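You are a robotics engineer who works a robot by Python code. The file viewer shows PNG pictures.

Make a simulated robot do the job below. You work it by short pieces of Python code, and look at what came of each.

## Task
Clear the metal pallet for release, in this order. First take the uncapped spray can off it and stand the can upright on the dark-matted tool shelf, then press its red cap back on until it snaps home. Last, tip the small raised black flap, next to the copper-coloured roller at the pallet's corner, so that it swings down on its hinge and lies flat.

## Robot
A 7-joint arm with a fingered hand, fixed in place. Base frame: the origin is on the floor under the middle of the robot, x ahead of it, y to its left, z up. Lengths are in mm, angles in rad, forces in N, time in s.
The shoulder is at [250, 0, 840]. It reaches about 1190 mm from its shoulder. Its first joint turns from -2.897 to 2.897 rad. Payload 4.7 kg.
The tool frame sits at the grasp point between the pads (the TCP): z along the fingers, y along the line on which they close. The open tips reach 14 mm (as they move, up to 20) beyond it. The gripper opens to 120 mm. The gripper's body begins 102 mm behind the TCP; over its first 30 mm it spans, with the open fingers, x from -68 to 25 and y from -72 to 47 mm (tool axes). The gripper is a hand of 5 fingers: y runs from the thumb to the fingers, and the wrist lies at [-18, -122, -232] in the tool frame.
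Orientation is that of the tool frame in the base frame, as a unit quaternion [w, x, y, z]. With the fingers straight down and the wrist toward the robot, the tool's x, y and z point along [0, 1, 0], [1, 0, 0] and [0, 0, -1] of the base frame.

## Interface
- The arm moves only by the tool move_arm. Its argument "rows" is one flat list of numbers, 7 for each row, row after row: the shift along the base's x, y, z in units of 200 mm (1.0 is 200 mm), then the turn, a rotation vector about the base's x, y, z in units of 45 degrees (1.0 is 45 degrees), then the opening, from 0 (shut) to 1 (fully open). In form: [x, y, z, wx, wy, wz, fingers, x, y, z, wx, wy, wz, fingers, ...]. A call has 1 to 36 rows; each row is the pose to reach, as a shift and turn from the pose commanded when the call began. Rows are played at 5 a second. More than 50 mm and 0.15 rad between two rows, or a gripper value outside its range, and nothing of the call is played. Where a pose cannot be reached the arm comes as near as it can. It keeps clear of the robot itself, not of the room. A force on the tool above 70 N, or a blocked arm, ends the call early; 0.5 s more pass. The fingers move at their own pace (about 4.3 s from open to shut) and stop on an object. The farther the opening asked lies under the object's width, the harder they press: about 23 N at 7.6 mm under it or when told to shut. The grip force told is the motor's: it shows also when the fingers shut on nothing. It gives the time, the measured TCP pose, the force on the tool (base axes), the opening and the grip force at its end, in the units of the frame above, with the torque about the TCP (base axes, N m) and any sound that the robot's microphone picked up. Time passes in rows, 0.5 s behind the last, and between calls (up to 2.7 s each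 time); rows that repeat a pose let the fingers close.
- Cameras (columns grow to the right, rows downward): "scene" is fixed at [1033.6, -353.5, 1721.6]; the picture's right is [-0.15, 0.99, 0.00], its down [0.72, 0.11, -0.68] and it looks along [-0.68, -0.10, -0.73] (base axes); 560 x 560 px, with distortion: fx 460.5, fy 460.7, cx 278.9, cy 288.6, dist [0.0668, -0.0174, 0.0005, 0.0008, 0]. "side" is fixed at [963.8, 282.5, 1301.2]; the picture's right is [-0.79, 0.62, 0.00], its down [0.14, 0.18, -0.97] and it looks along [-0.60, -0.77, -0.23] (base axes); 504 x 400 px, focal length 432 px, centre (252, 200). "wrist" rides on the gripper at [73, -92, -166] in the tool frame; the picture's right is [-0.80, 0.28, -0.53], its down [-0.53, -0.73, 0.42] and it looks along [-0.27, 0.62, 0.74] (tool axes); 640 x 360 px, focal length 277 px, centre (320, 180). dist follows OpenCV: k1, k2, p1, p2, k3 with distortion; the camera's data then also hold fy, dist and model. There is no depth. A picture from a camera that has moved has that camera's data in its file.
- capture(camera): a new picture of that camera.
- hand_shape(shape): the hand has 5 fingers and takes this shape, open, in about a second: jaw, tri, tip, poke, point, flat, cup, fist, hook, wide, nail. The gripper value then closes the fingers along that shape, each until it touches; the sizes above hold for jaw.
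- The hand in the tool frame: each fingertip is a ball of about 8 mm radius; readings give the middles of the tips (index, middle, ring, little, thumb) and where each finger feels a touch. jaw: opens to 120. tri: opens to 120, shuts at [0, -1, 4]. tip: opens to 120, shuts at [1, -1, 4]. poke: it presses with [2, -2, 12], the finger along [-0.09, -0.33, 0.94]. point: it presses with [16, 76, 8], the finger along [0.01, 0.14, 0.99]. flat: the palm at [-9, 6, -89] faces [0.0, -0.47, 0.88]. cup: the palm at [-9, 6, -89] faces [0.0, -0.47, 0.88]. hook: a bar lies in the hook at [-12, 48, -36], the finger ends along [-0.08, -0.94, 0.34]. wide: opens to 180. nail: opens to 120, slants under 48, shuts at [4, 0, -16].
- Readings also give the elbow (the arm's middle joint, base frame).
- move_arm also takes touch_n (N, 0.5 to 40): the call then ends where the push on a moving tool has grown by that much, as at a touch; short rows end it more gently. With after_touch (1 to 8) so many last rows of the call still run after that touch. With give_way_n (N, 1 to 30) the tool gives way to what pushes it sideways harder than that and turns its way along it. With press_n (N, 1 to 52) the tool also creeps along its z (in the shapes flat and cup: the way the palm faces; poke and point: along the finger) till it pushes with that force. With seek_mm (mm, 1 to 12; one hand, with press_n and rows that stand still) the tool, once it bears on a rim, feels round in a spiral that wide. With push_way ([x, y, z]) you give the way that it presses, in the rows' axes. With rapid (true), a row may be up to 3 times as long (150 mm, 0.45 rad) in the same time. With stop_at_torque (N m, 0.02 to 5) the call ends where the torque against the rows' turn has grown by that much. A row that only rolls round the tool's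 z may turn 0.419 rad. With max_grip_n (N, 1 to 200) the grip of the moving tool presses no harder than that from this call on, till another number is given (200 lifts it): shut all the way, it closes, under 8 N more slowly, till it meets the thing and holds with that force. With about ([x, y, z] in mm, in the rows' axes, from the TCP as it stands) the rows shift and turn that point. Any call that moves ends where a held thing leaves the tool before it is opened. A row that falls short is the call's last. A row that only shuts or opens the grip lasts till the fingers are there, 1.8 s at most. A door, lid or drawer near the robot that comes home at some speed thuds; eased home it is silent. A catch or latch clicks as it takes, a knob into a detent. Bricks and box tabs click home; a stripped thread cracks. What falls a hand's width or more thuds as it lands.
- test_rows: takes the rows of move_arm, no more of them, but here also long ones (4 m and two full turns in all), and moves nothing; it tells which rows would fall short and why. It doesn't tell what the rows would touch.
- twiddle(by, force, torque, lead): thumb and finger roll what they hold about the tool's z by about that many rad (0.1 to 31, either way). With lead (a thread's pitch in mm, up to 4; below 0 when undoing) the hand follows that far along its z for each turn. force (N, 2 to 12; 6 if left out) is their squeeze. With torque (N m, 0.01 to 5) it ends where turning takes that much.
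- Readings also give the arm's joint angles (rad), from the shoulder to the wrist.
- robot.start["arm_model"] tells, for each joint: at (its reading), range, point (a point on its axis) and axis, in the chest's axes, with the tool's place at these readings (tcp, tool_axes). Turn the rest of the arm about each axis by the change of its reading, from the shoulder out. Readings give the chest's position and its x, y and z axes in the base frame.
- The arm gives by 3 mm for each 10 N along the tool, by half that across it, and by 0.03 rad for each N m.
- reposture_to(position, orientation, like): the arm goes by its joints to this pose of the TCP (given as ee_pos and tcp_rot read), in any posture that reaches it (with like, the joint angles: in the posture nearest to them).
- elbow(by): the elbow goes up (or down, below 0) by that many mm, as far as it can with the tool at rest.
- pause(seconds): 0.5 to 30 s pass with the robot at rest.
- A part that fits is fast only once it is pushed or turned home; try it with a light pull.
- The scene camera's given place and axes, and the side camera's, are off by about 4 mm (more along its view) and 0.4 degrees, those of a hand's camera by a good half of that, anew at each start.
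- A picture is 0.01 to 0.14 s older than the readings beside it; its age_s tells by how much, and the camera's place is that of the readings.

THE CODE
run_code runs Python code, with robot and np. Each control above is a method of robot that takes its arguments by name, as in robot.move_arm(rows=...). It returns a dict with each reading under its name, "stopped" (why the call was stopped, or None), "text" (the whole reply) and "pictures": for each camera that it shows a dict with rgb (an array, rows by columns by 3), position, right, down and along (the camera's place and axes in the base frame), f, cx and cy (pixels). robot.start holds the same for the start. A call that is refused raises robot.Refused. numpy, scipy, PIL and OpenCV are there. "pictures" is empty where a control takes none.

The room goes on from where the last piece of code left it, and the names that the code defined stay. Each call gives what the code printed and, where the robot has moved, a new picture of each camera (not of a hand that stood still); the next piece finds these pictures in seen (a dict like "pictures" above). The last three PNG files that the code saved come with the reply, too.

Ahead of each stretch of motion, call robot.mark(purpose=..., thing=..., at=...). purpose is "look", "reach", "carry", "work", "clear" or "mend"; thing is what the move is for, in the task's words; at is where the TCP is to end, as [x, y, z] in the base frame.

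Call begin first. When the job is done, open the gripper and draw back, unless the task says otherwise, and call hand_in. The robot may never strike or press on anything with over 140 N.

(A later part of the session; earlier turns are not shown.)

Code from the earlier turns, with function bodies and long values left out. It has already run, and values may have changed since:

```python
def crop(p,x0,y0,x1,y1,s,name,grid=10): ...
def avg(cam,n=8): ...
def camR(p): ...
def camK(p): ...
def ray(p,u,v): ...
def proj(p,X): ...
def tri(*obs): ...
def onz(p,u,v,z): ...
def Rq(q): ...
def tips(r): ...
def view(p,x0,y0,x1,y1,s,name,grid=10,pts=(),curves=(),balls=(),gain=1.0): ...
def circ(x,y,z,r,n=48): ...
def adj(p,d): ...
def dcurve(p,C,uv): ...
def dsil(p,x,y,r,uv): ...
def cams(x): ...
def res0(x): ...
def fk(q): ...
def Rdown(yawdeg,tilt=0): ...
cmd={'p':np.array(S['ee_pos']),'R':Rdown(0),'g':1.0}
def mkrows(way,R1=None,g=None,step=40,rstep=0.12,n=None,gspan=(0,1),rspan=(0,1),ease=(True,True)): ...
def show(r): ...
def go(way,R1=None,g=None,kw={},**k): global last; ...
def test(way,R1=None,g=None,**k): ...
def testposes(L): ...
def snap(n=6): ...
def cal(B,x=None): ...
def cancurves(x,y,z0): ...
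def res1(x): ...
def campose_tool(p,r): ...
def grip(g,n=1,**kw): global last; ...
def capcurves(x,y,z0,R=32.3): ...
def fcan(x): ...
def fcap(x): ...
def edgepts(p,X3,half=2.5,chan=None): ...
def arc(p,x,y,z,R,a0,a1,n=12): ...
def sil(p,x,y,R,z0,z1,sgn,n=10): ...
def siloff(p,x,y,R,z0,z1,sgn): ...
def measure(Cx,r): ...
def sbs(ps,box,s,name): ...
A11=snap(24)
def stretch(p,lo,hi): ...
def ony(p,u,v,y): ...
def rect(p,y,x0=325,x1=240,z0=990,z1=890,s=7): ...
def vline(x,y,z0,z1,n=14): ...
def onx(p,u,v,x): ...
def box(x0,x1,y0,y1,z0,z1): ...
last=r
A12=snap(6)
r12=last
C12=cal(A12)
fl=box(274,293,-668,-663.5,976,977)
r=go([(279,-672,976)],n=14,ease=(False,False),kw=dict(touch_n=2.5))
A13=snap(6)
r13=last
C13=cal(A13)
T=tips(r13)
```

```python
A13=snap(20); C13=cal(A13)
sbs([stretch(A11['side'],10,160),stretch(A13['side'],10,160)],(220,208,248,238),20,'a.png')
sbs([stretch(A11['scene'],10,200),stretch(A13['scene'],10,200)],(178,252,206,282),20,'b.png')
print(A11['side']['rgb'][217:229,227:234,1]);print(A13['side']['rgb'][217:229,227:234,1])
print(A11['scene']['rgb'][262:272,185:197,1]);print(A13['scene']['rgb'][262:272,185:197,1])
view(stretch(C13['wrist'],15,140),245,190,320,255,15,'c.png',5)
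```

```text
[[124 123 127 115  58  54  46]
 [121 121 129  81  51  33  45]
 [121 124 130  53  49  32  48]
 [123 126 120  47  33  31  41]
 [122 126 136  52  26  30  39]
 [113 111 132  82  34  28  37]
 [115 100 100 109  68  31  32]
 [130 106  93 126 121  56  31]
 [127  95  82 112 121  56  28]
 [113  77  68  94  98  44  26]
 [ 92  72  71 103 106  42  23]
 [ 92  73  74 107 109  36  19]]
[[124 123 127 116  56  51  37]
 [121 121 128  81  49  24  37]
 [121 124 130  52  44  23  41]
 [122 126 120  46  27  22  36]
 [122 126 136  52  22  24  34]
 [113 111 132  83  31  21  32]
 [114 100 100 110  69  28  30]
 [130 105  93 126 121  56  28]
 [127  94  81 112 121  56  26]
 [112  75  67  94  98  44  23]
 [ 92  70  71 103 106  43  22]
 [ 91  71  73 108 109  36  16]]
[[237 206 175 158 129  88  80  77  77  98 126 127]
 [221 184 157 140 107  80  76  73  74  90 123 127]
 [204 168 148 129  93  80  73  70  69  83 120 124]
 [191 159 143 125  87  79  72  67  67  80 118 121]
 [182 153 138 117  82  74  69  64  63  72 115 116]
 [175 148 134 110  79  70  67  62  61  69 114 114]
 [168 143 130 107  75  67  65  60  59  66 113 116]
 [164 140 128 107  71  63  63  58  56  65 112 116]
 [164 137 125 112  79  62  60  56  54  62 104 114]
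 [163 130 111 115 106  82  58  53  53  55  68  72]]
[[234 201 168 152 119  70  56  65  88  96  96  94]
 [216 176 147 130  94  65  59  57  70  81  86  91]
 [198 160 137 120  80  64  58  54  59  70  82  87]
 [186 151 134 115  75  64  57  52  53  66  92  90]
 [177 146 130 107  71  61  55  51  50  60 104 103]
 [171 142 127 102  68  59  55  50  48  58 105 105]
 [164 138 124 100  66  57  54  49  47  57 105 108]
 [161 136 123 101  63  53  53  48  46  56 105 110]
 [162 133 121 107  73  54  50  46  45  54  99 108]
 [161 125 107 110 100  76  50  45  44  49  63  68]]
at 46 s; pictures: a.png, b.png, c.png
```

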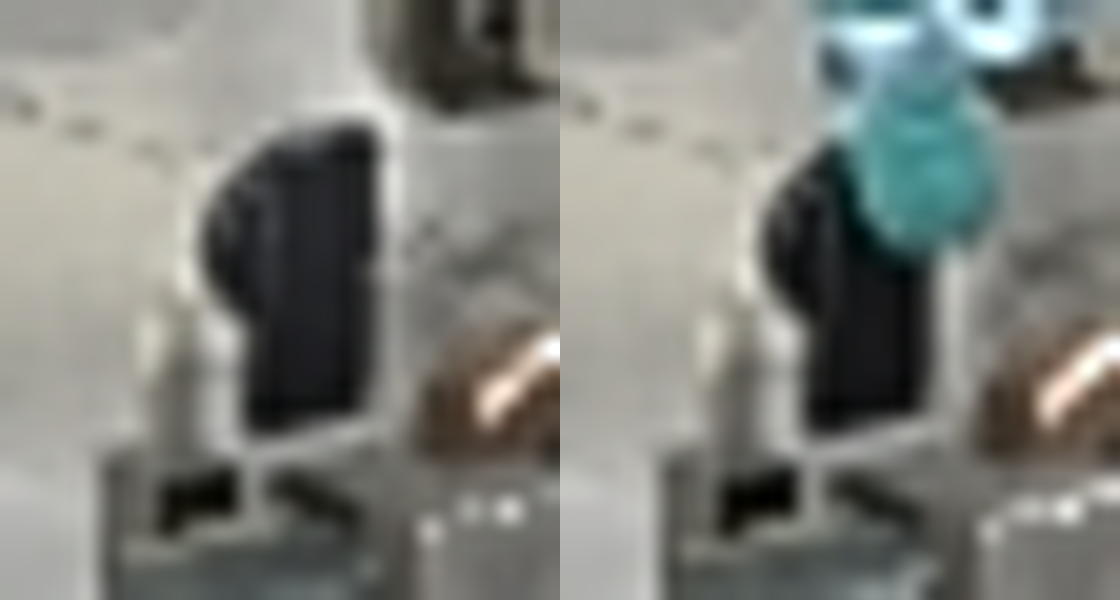

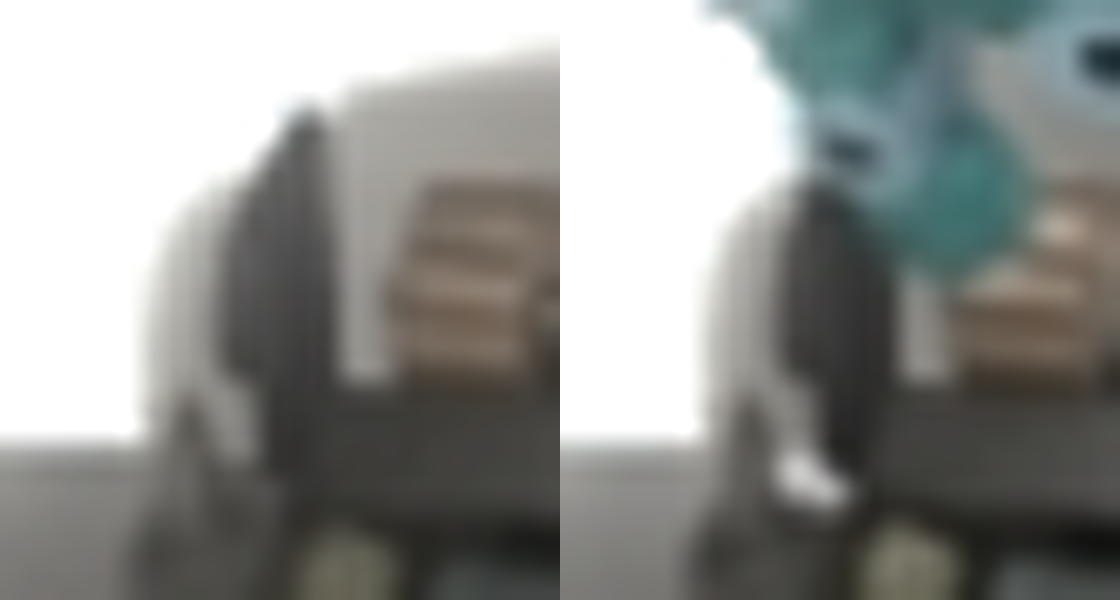

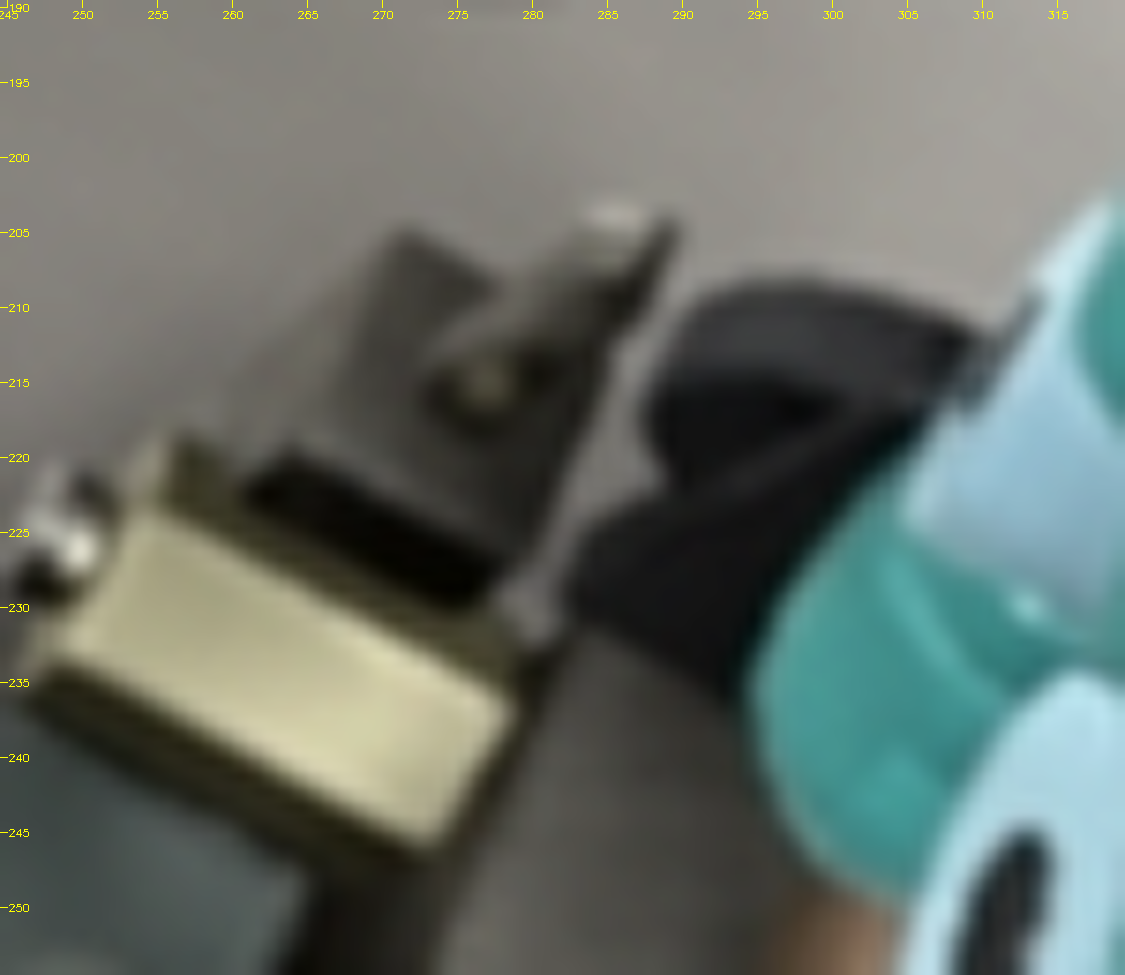

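```python
cmd['p']=np.array([279.5,-653,976.])
robot.mark(purpose='reach',thing='black flap',at=[279,-687,973])
r=go([(279,-649,984),(279,-655,997),(279,-682,997),(279,-688,985),(279,-687,973)],step=14)
assert np.linalg.norm(r['contact_force'])<2
def arcp(th,rad=32):
    t=np.radians(th); return np.array([279.3,-669.5+rad*np.sin(t)-11*np.cos(t)+.5,936+rad*np.cos(t)+11*np.sin(t)+4])
robot.mark(purpose='work',thing='black flap',at=[float(a) for a in arcp(90)])
r=go([arcp(t) for t in(5,20,35)],n=10,ease=(False,False),kw=dict(touch_n=3))
A14=snap(6); r14=last; C14=cal(A14); T=tips(r14); print(T[0])
view(C14['wrist'],230,170,370,320,6,'a.png',curves=fl,gain=1.5)
view(C14['scene'],160,230,230,305,12,'b.png',curves=fl,balls=[(T[0],8)],gain=1.3)
view(C14['side'],205,190,275,260,12,'c.png',curves=fl,balls=[(T[0],8)],gain=1.3)
```

```text
7 rows
t: 48.0
ee_pos: [276.6, -689.1, 972.9]
tcp_rot: [-0.002, 1.0, -0.004, -0.002]
contact_force: [0.1, 0.0, -0.5]
wrist_torque: [-0.05, -0.04, 0.0]
opening: 0.0
grasp_force: 0.0
shape: poke
fingertips: [[3.5, -1.2, 3.0], [-10.9, -4.1, -56.4], [-30.0, -7.6, -66.0], [-43.7, -10.2, -73.5], [7.3, -4.4, -48.6]]
joint angles: [1.553, 0.03, 0.372, 1.468, -0.026, 0.632, 0.038]
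elbow: [250.6, -141.5, 1291.6]
joints allow a turn about the tool's z of: [2.269, -2.269]
10 rows
t: 50.7
ee_pos: [280.4, -660.2, 972.3]
tcp_rot: [-0.002, 1.0, -0.004, -0.002]
contact_force: [-0.6, 0.2, 0.0]
wrist_torque: [-0.01, -0.01, 0.02]
opening: 0.0
grasp_force: 0.1
shape: poke
fingertips: [[3.0, 0.2, 4.4], [-10.9, -4.1, -56.4], [-30.0, -7.6, -66.0], [-43.7, -10.2, -73.5], [7.3, -4.4, -48.6]]
joint angles: [1.546, -0.038, 0.386, 1.538, -0.035, 0.614, 0.049]
elbow: [253.2, -112.8, 1301.7]
joints allow a turn about the tool's z of: [2.443, -2.443]
[ 283.381 -660.406  967.887]
at 51 s; pictures: scene, wrist, side, a.png, b.png, c.png
```

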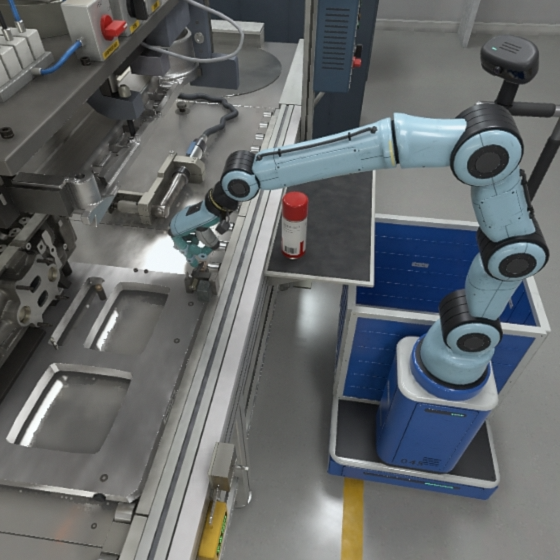

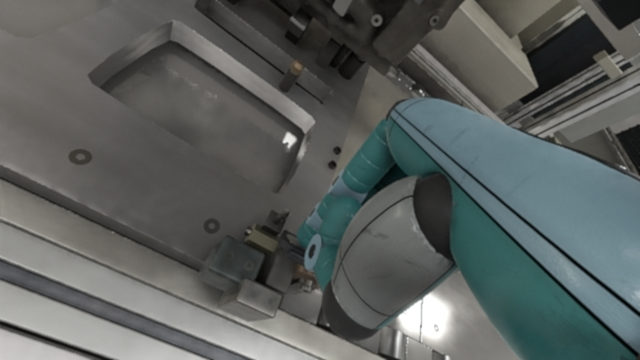

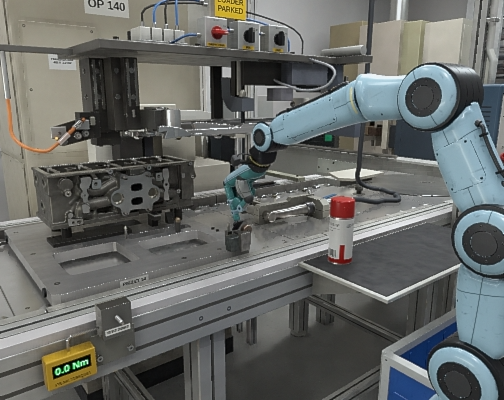

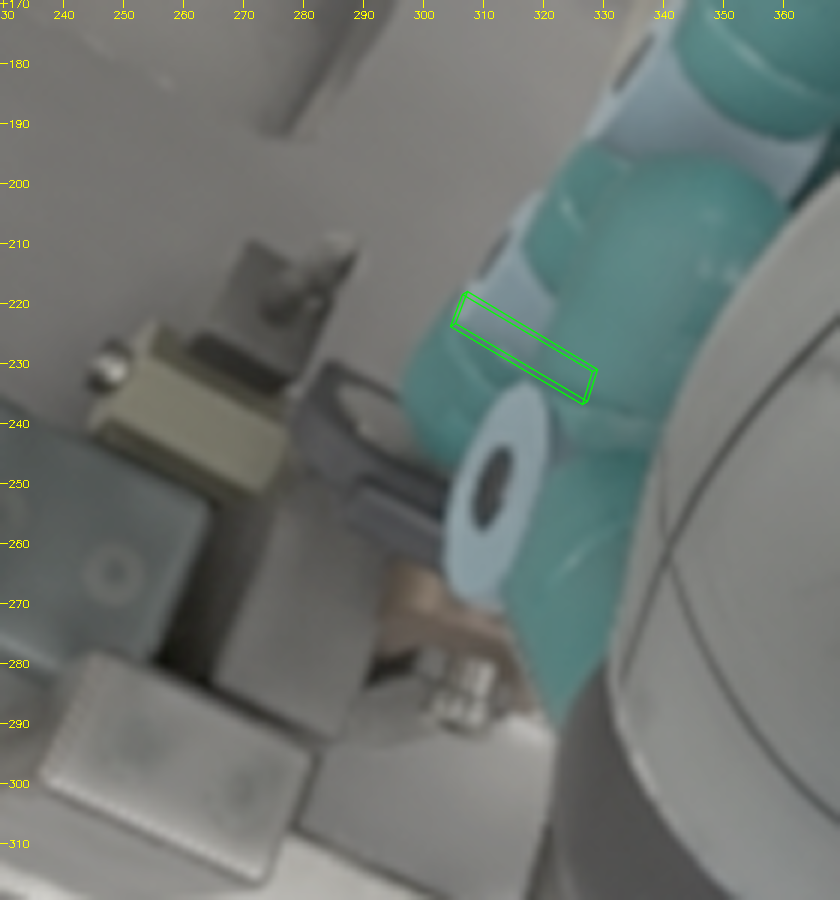

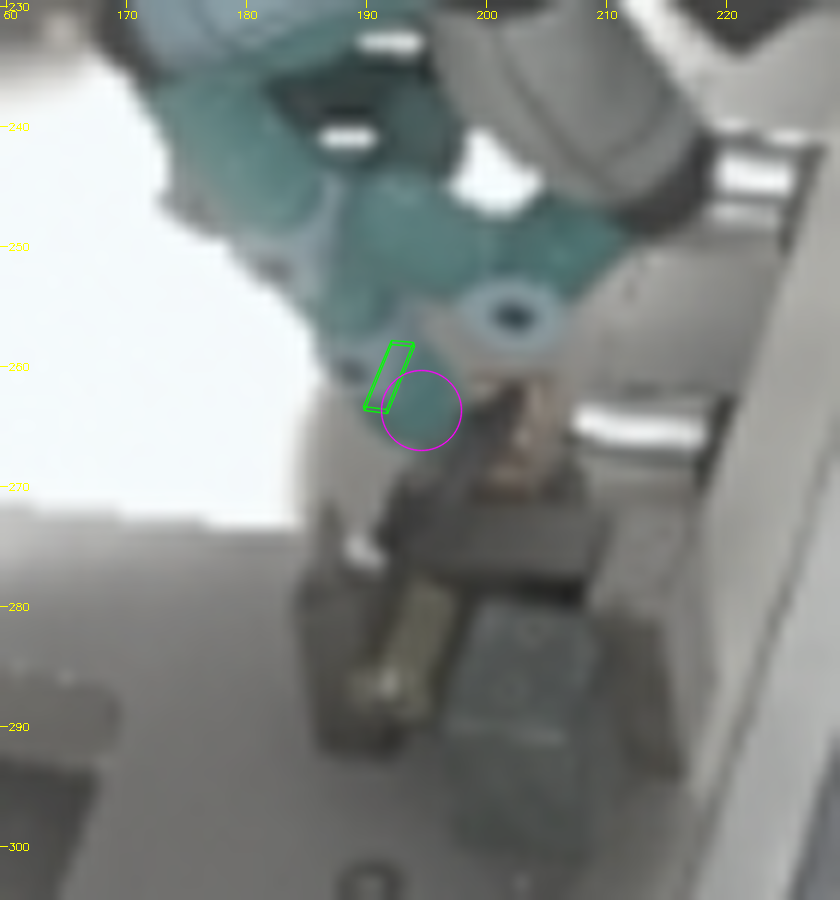

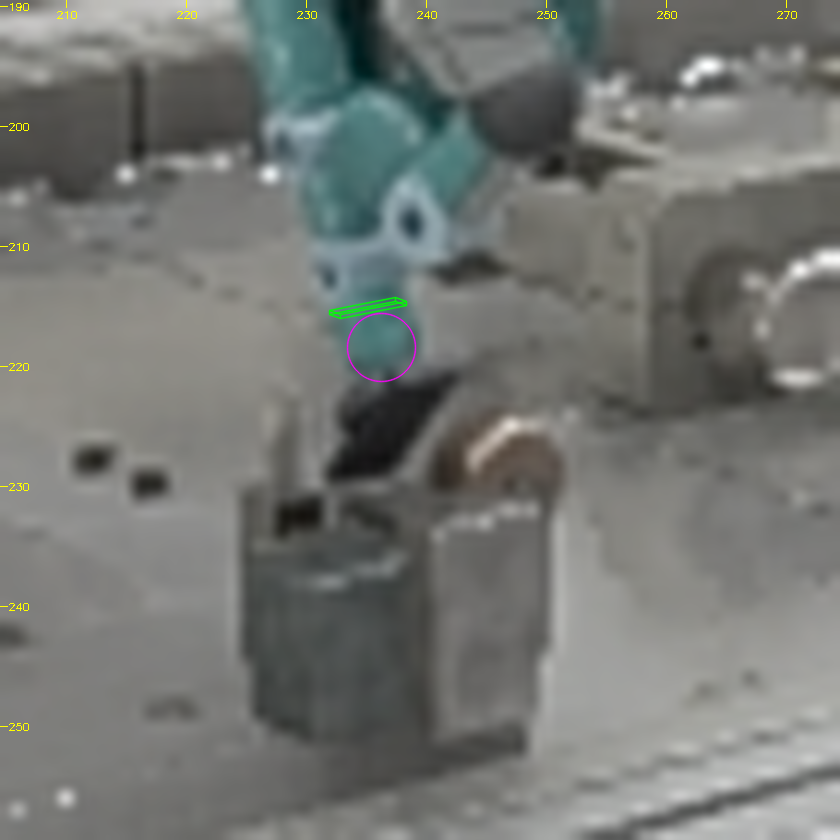

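```python
robot.mark(purpose='work',thing='black flap',at=[float(a) for a in arcp(90,29)])
r=go([arcp(55,30),arcp(75,29),arcp(90,29),arcp(90,29)+[0,0,-6]],n=14,ease=(False,False),kw=dict(touch_n=3))
A15=snap(6); r15=last; C15=cal(A15); T=tips(r15); print(T[0])
view(C15['wrist'],230,170,370,320,6,'a.png',gain=1.5)
view(C15['scene'],160,230,230,305,12,'b.png',balls=[(T[0],8)],gain=1.3)
view(C15['side'],205,190,275,260,12,'c.png',balls=[(T[0],8)],gain=1.3)
```

```text
14 rows
t: 53.9
ee_pos: [278.4, -640.5, 954.8]
tcp_rot: [-0.001, 1.0, -0.004, -0.001]
contact_force: [1.4, -0.3, 1.8]
wrist_torque: [-0.01, -0.02, -0.03]
opening: 0.0
grasp_force: 0.0
shape: poke
fingertips: [[2.6, 2.9, 3.4], [-10.9, -4.1, -56.4], [-30.0, -7.6, -66.0], [-43.7, -10.2, -73.5], [7.3, -4.4, -48.6]]
touch: [[6.1, 6.4, 14.0], -, -, -, -]
joint angles: [1.548, -0.084, 0.414, 1.6, -0.035, 0.567, 0.051]
elbow: [252.7, -100.1, 1298.9]
joints allow a turn about the tool's z of: [2.618, -2.618]
heard: thud
stopped in row 14: the force on the tool changed by as much as was asked; the commanded pose now lies on the row's line, as far along as the tool got
[ 280.97  -643.414  951.389]
at 54 s; pictures: scene, wrist, side, a.png, b.png, c.png
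```

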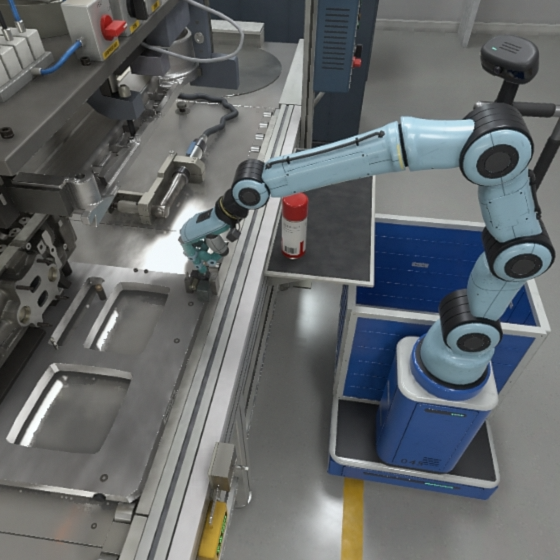

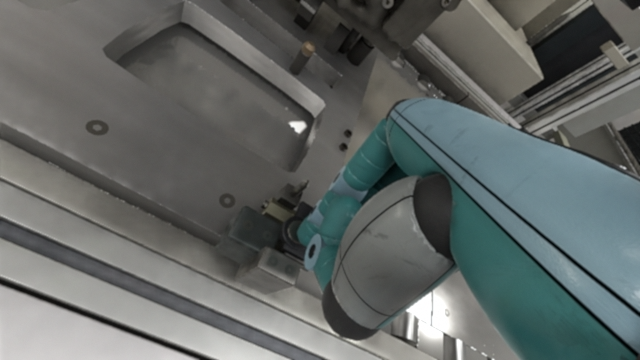

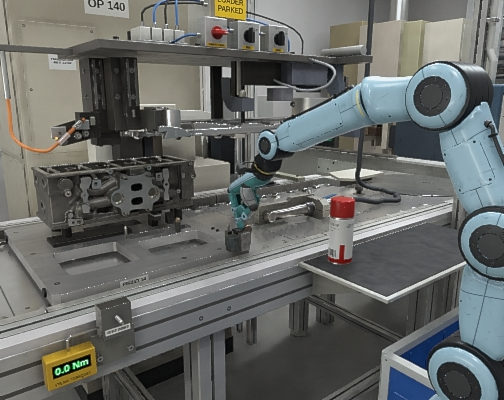

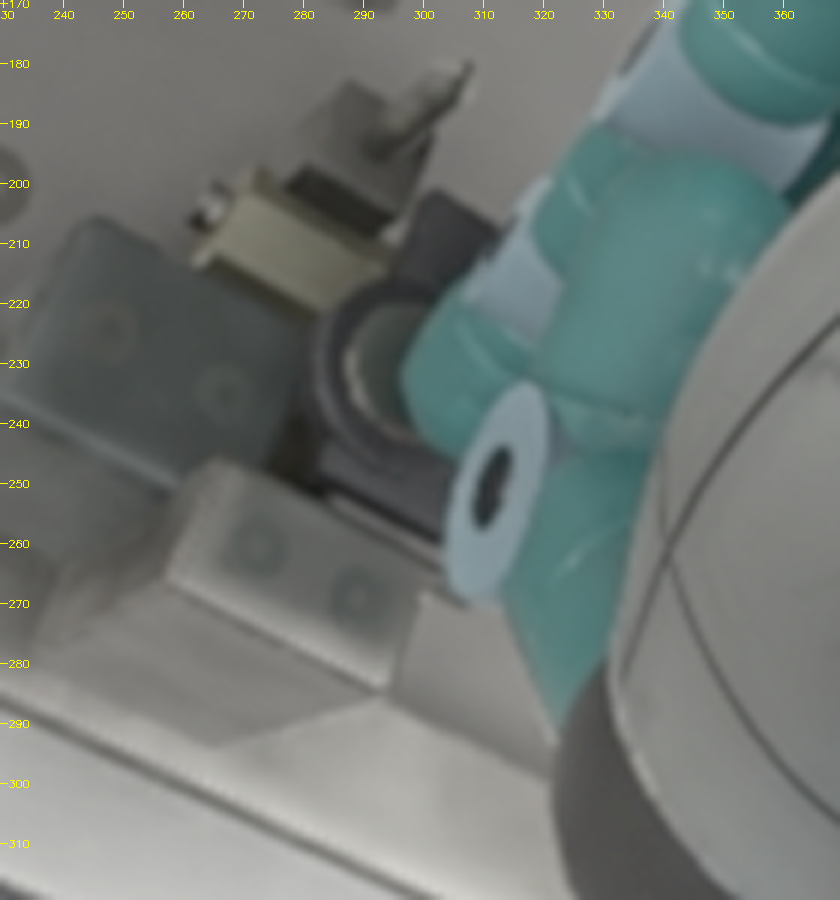

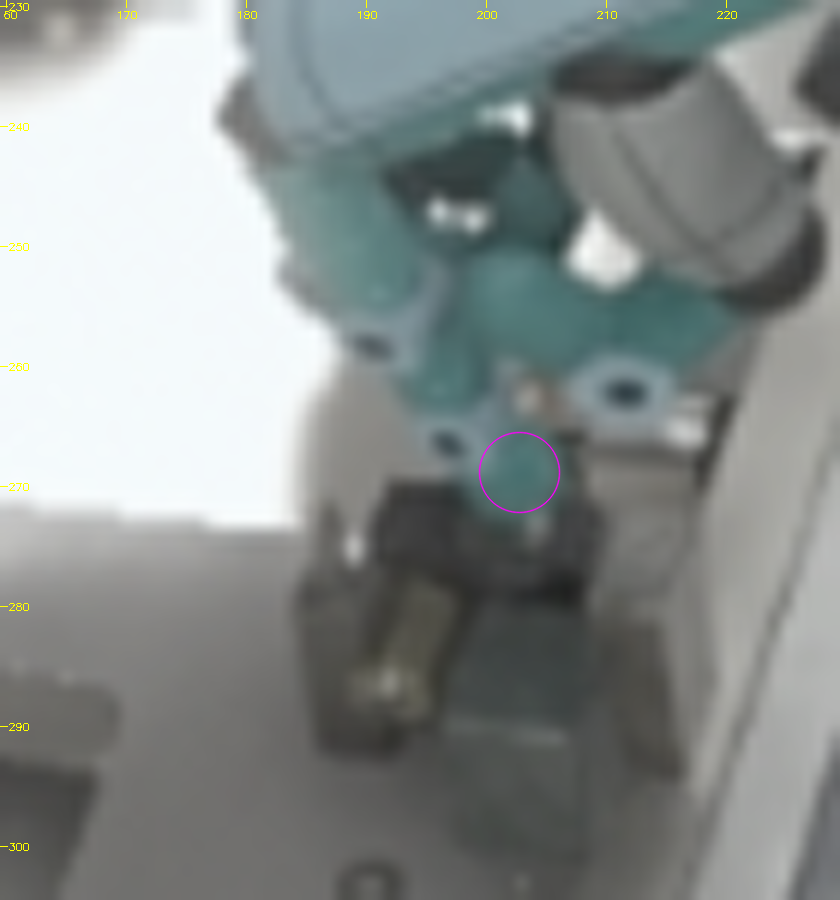

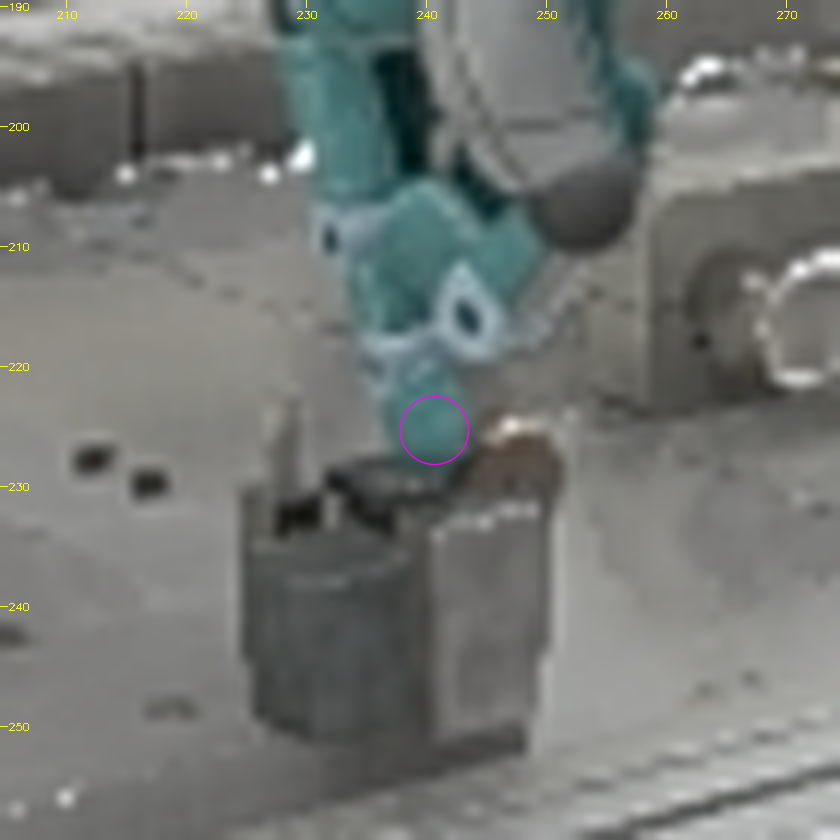

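```python
robot.mark(purpose='clear',thing='black flap',at=[300,-480,1130])
r=go([(279,-638,1000),(286,-590,1075),(300,-480,1130)],step=35)
r=robot.hand_shape(shape='jaw'); show(r)
A16=snap(10); C16=cal(A16)
flat=box(274,293,-670,-629,935,940)
view(C16['side'],212,205,265,258,16,'a.png',gain=1.4)
view(C16['scene'],170,245,230,305,14,'b.png',curves=flat[1:2],gain=1.4)
view(C16['side'],310,185,375,275,10,'c.png')
```

```text
10 rows
t: 56.6
ee_pos: [301.7, -478.9, 1127.6]
tcp_rot: [-0.001, 1.0, -0.004, -0.002]
contact_force: [-0.6, 0.4, 0.7]
wrist_torque: [-0.02, -0.03, 0.0]
opening: 0.0
grasp_force: 0.0
shape: poke
fingertips: [[3.2, 0.0, 3.9], [-10.9, -4.1, -56.4], [-30.0, -7.6, -66.0], [-43.7, -10.2, -73.5], [7.3, -4.4, -48.6]]
joint angles: [1.475, -0.374, 0.264, 1.674, -0.079, 0.937, 0.126]
elbow: [238.8, 75.6, 1313.6]
joints allow a turn about the tool's z of: [1.92, -2.269]
t: 57.5
ee_pos: [301.6, -478.9, 1127.5]
tcp_rot: [-0.002, 1.0, -0.004, -0.002]
contact_force: [-0.1, -0.3, -0.5]
wrist_torque: [-0.03, 0.0, -0.01]
opening: 111.7
grasp_force: 0.1
shape: jaw
fingertips: [[5.4, 63.3, 5.8], [-12.9, 64.0, 5.5], [-33.0, 63.5, 2.0], [-51.7, 58.1, -18.2], [-0.4, -66.0, 3.1]]
joint angles: [1.477, -0.374, 0.264, 1.674, -0.077, 0.939, 0.122]
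elbow: [238.8, 75.6, 1313.6]
at 58 s; pictures: scene, wrist, side, a.png, b.png, c.png
```

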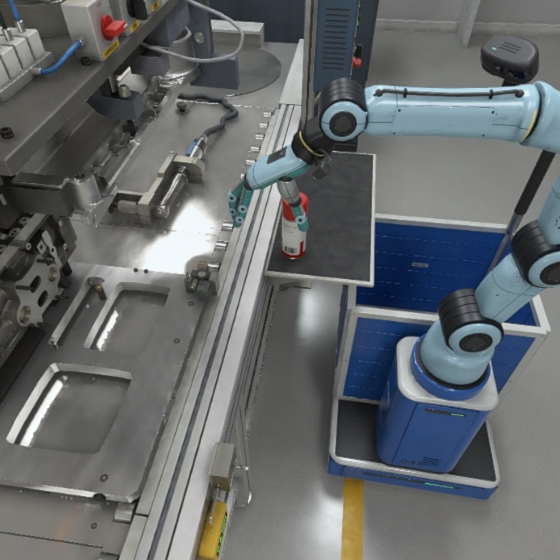

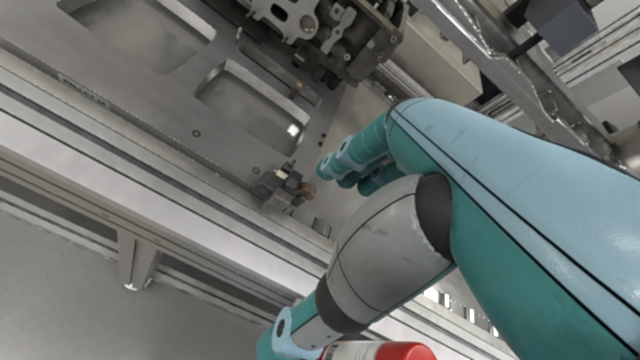

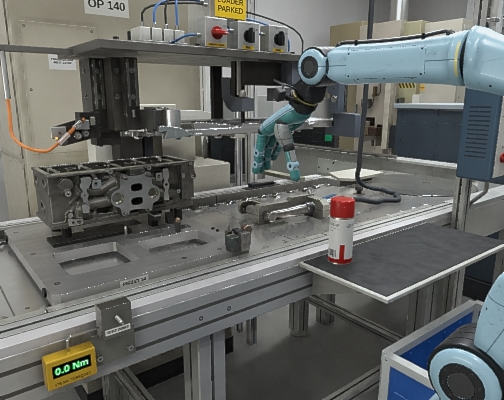

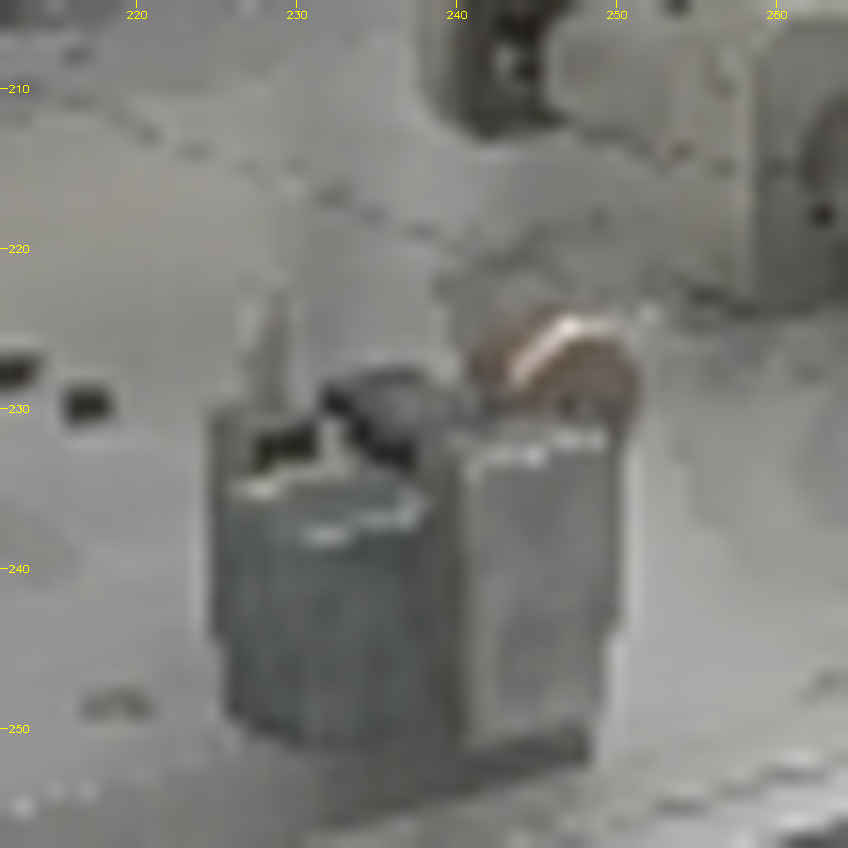

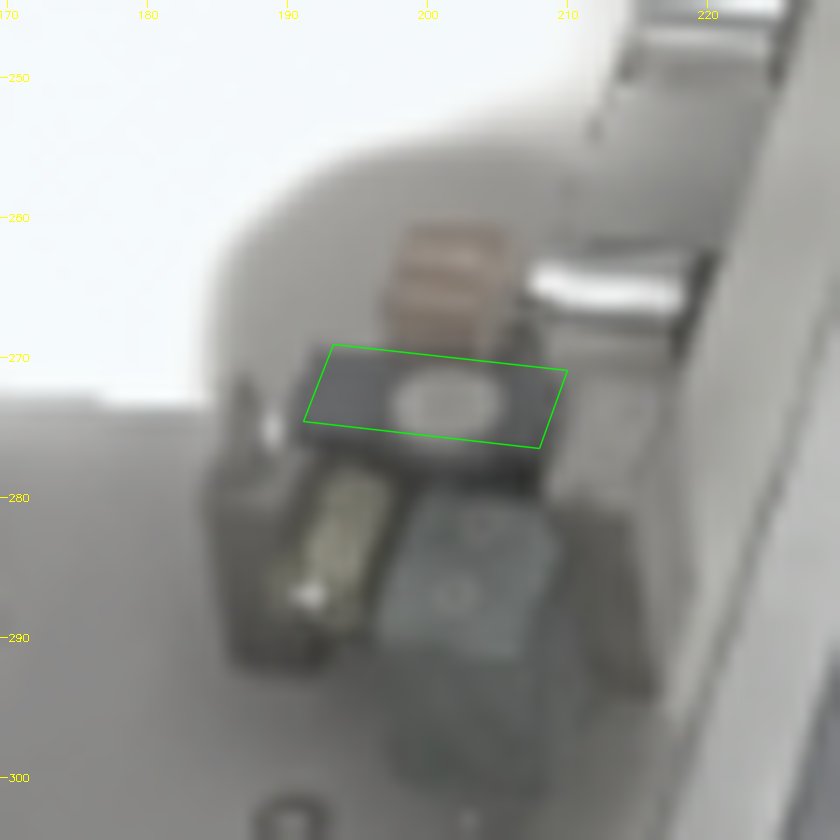

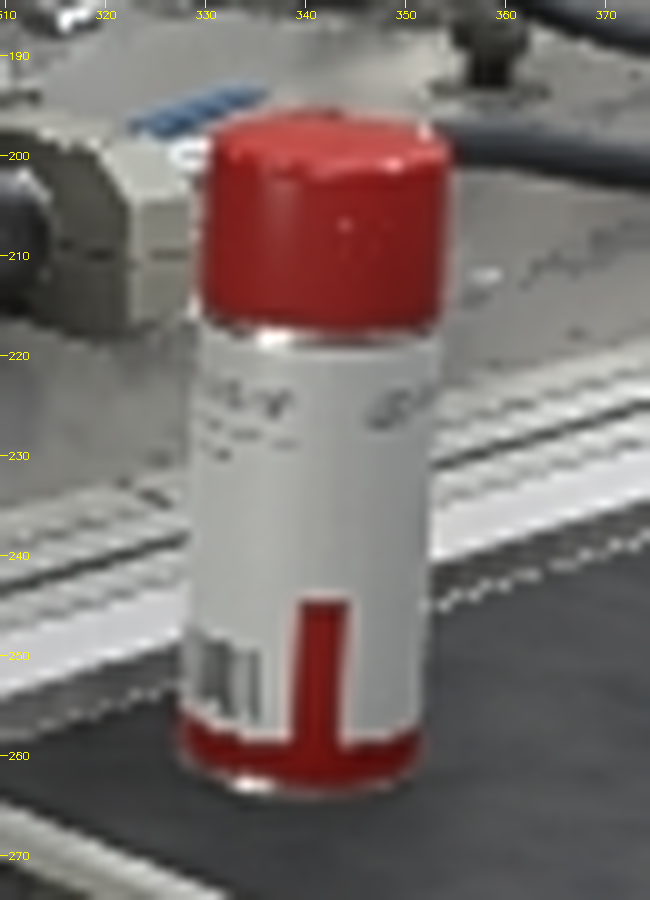

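Request:
hand_in()

```text
Handed in.
```

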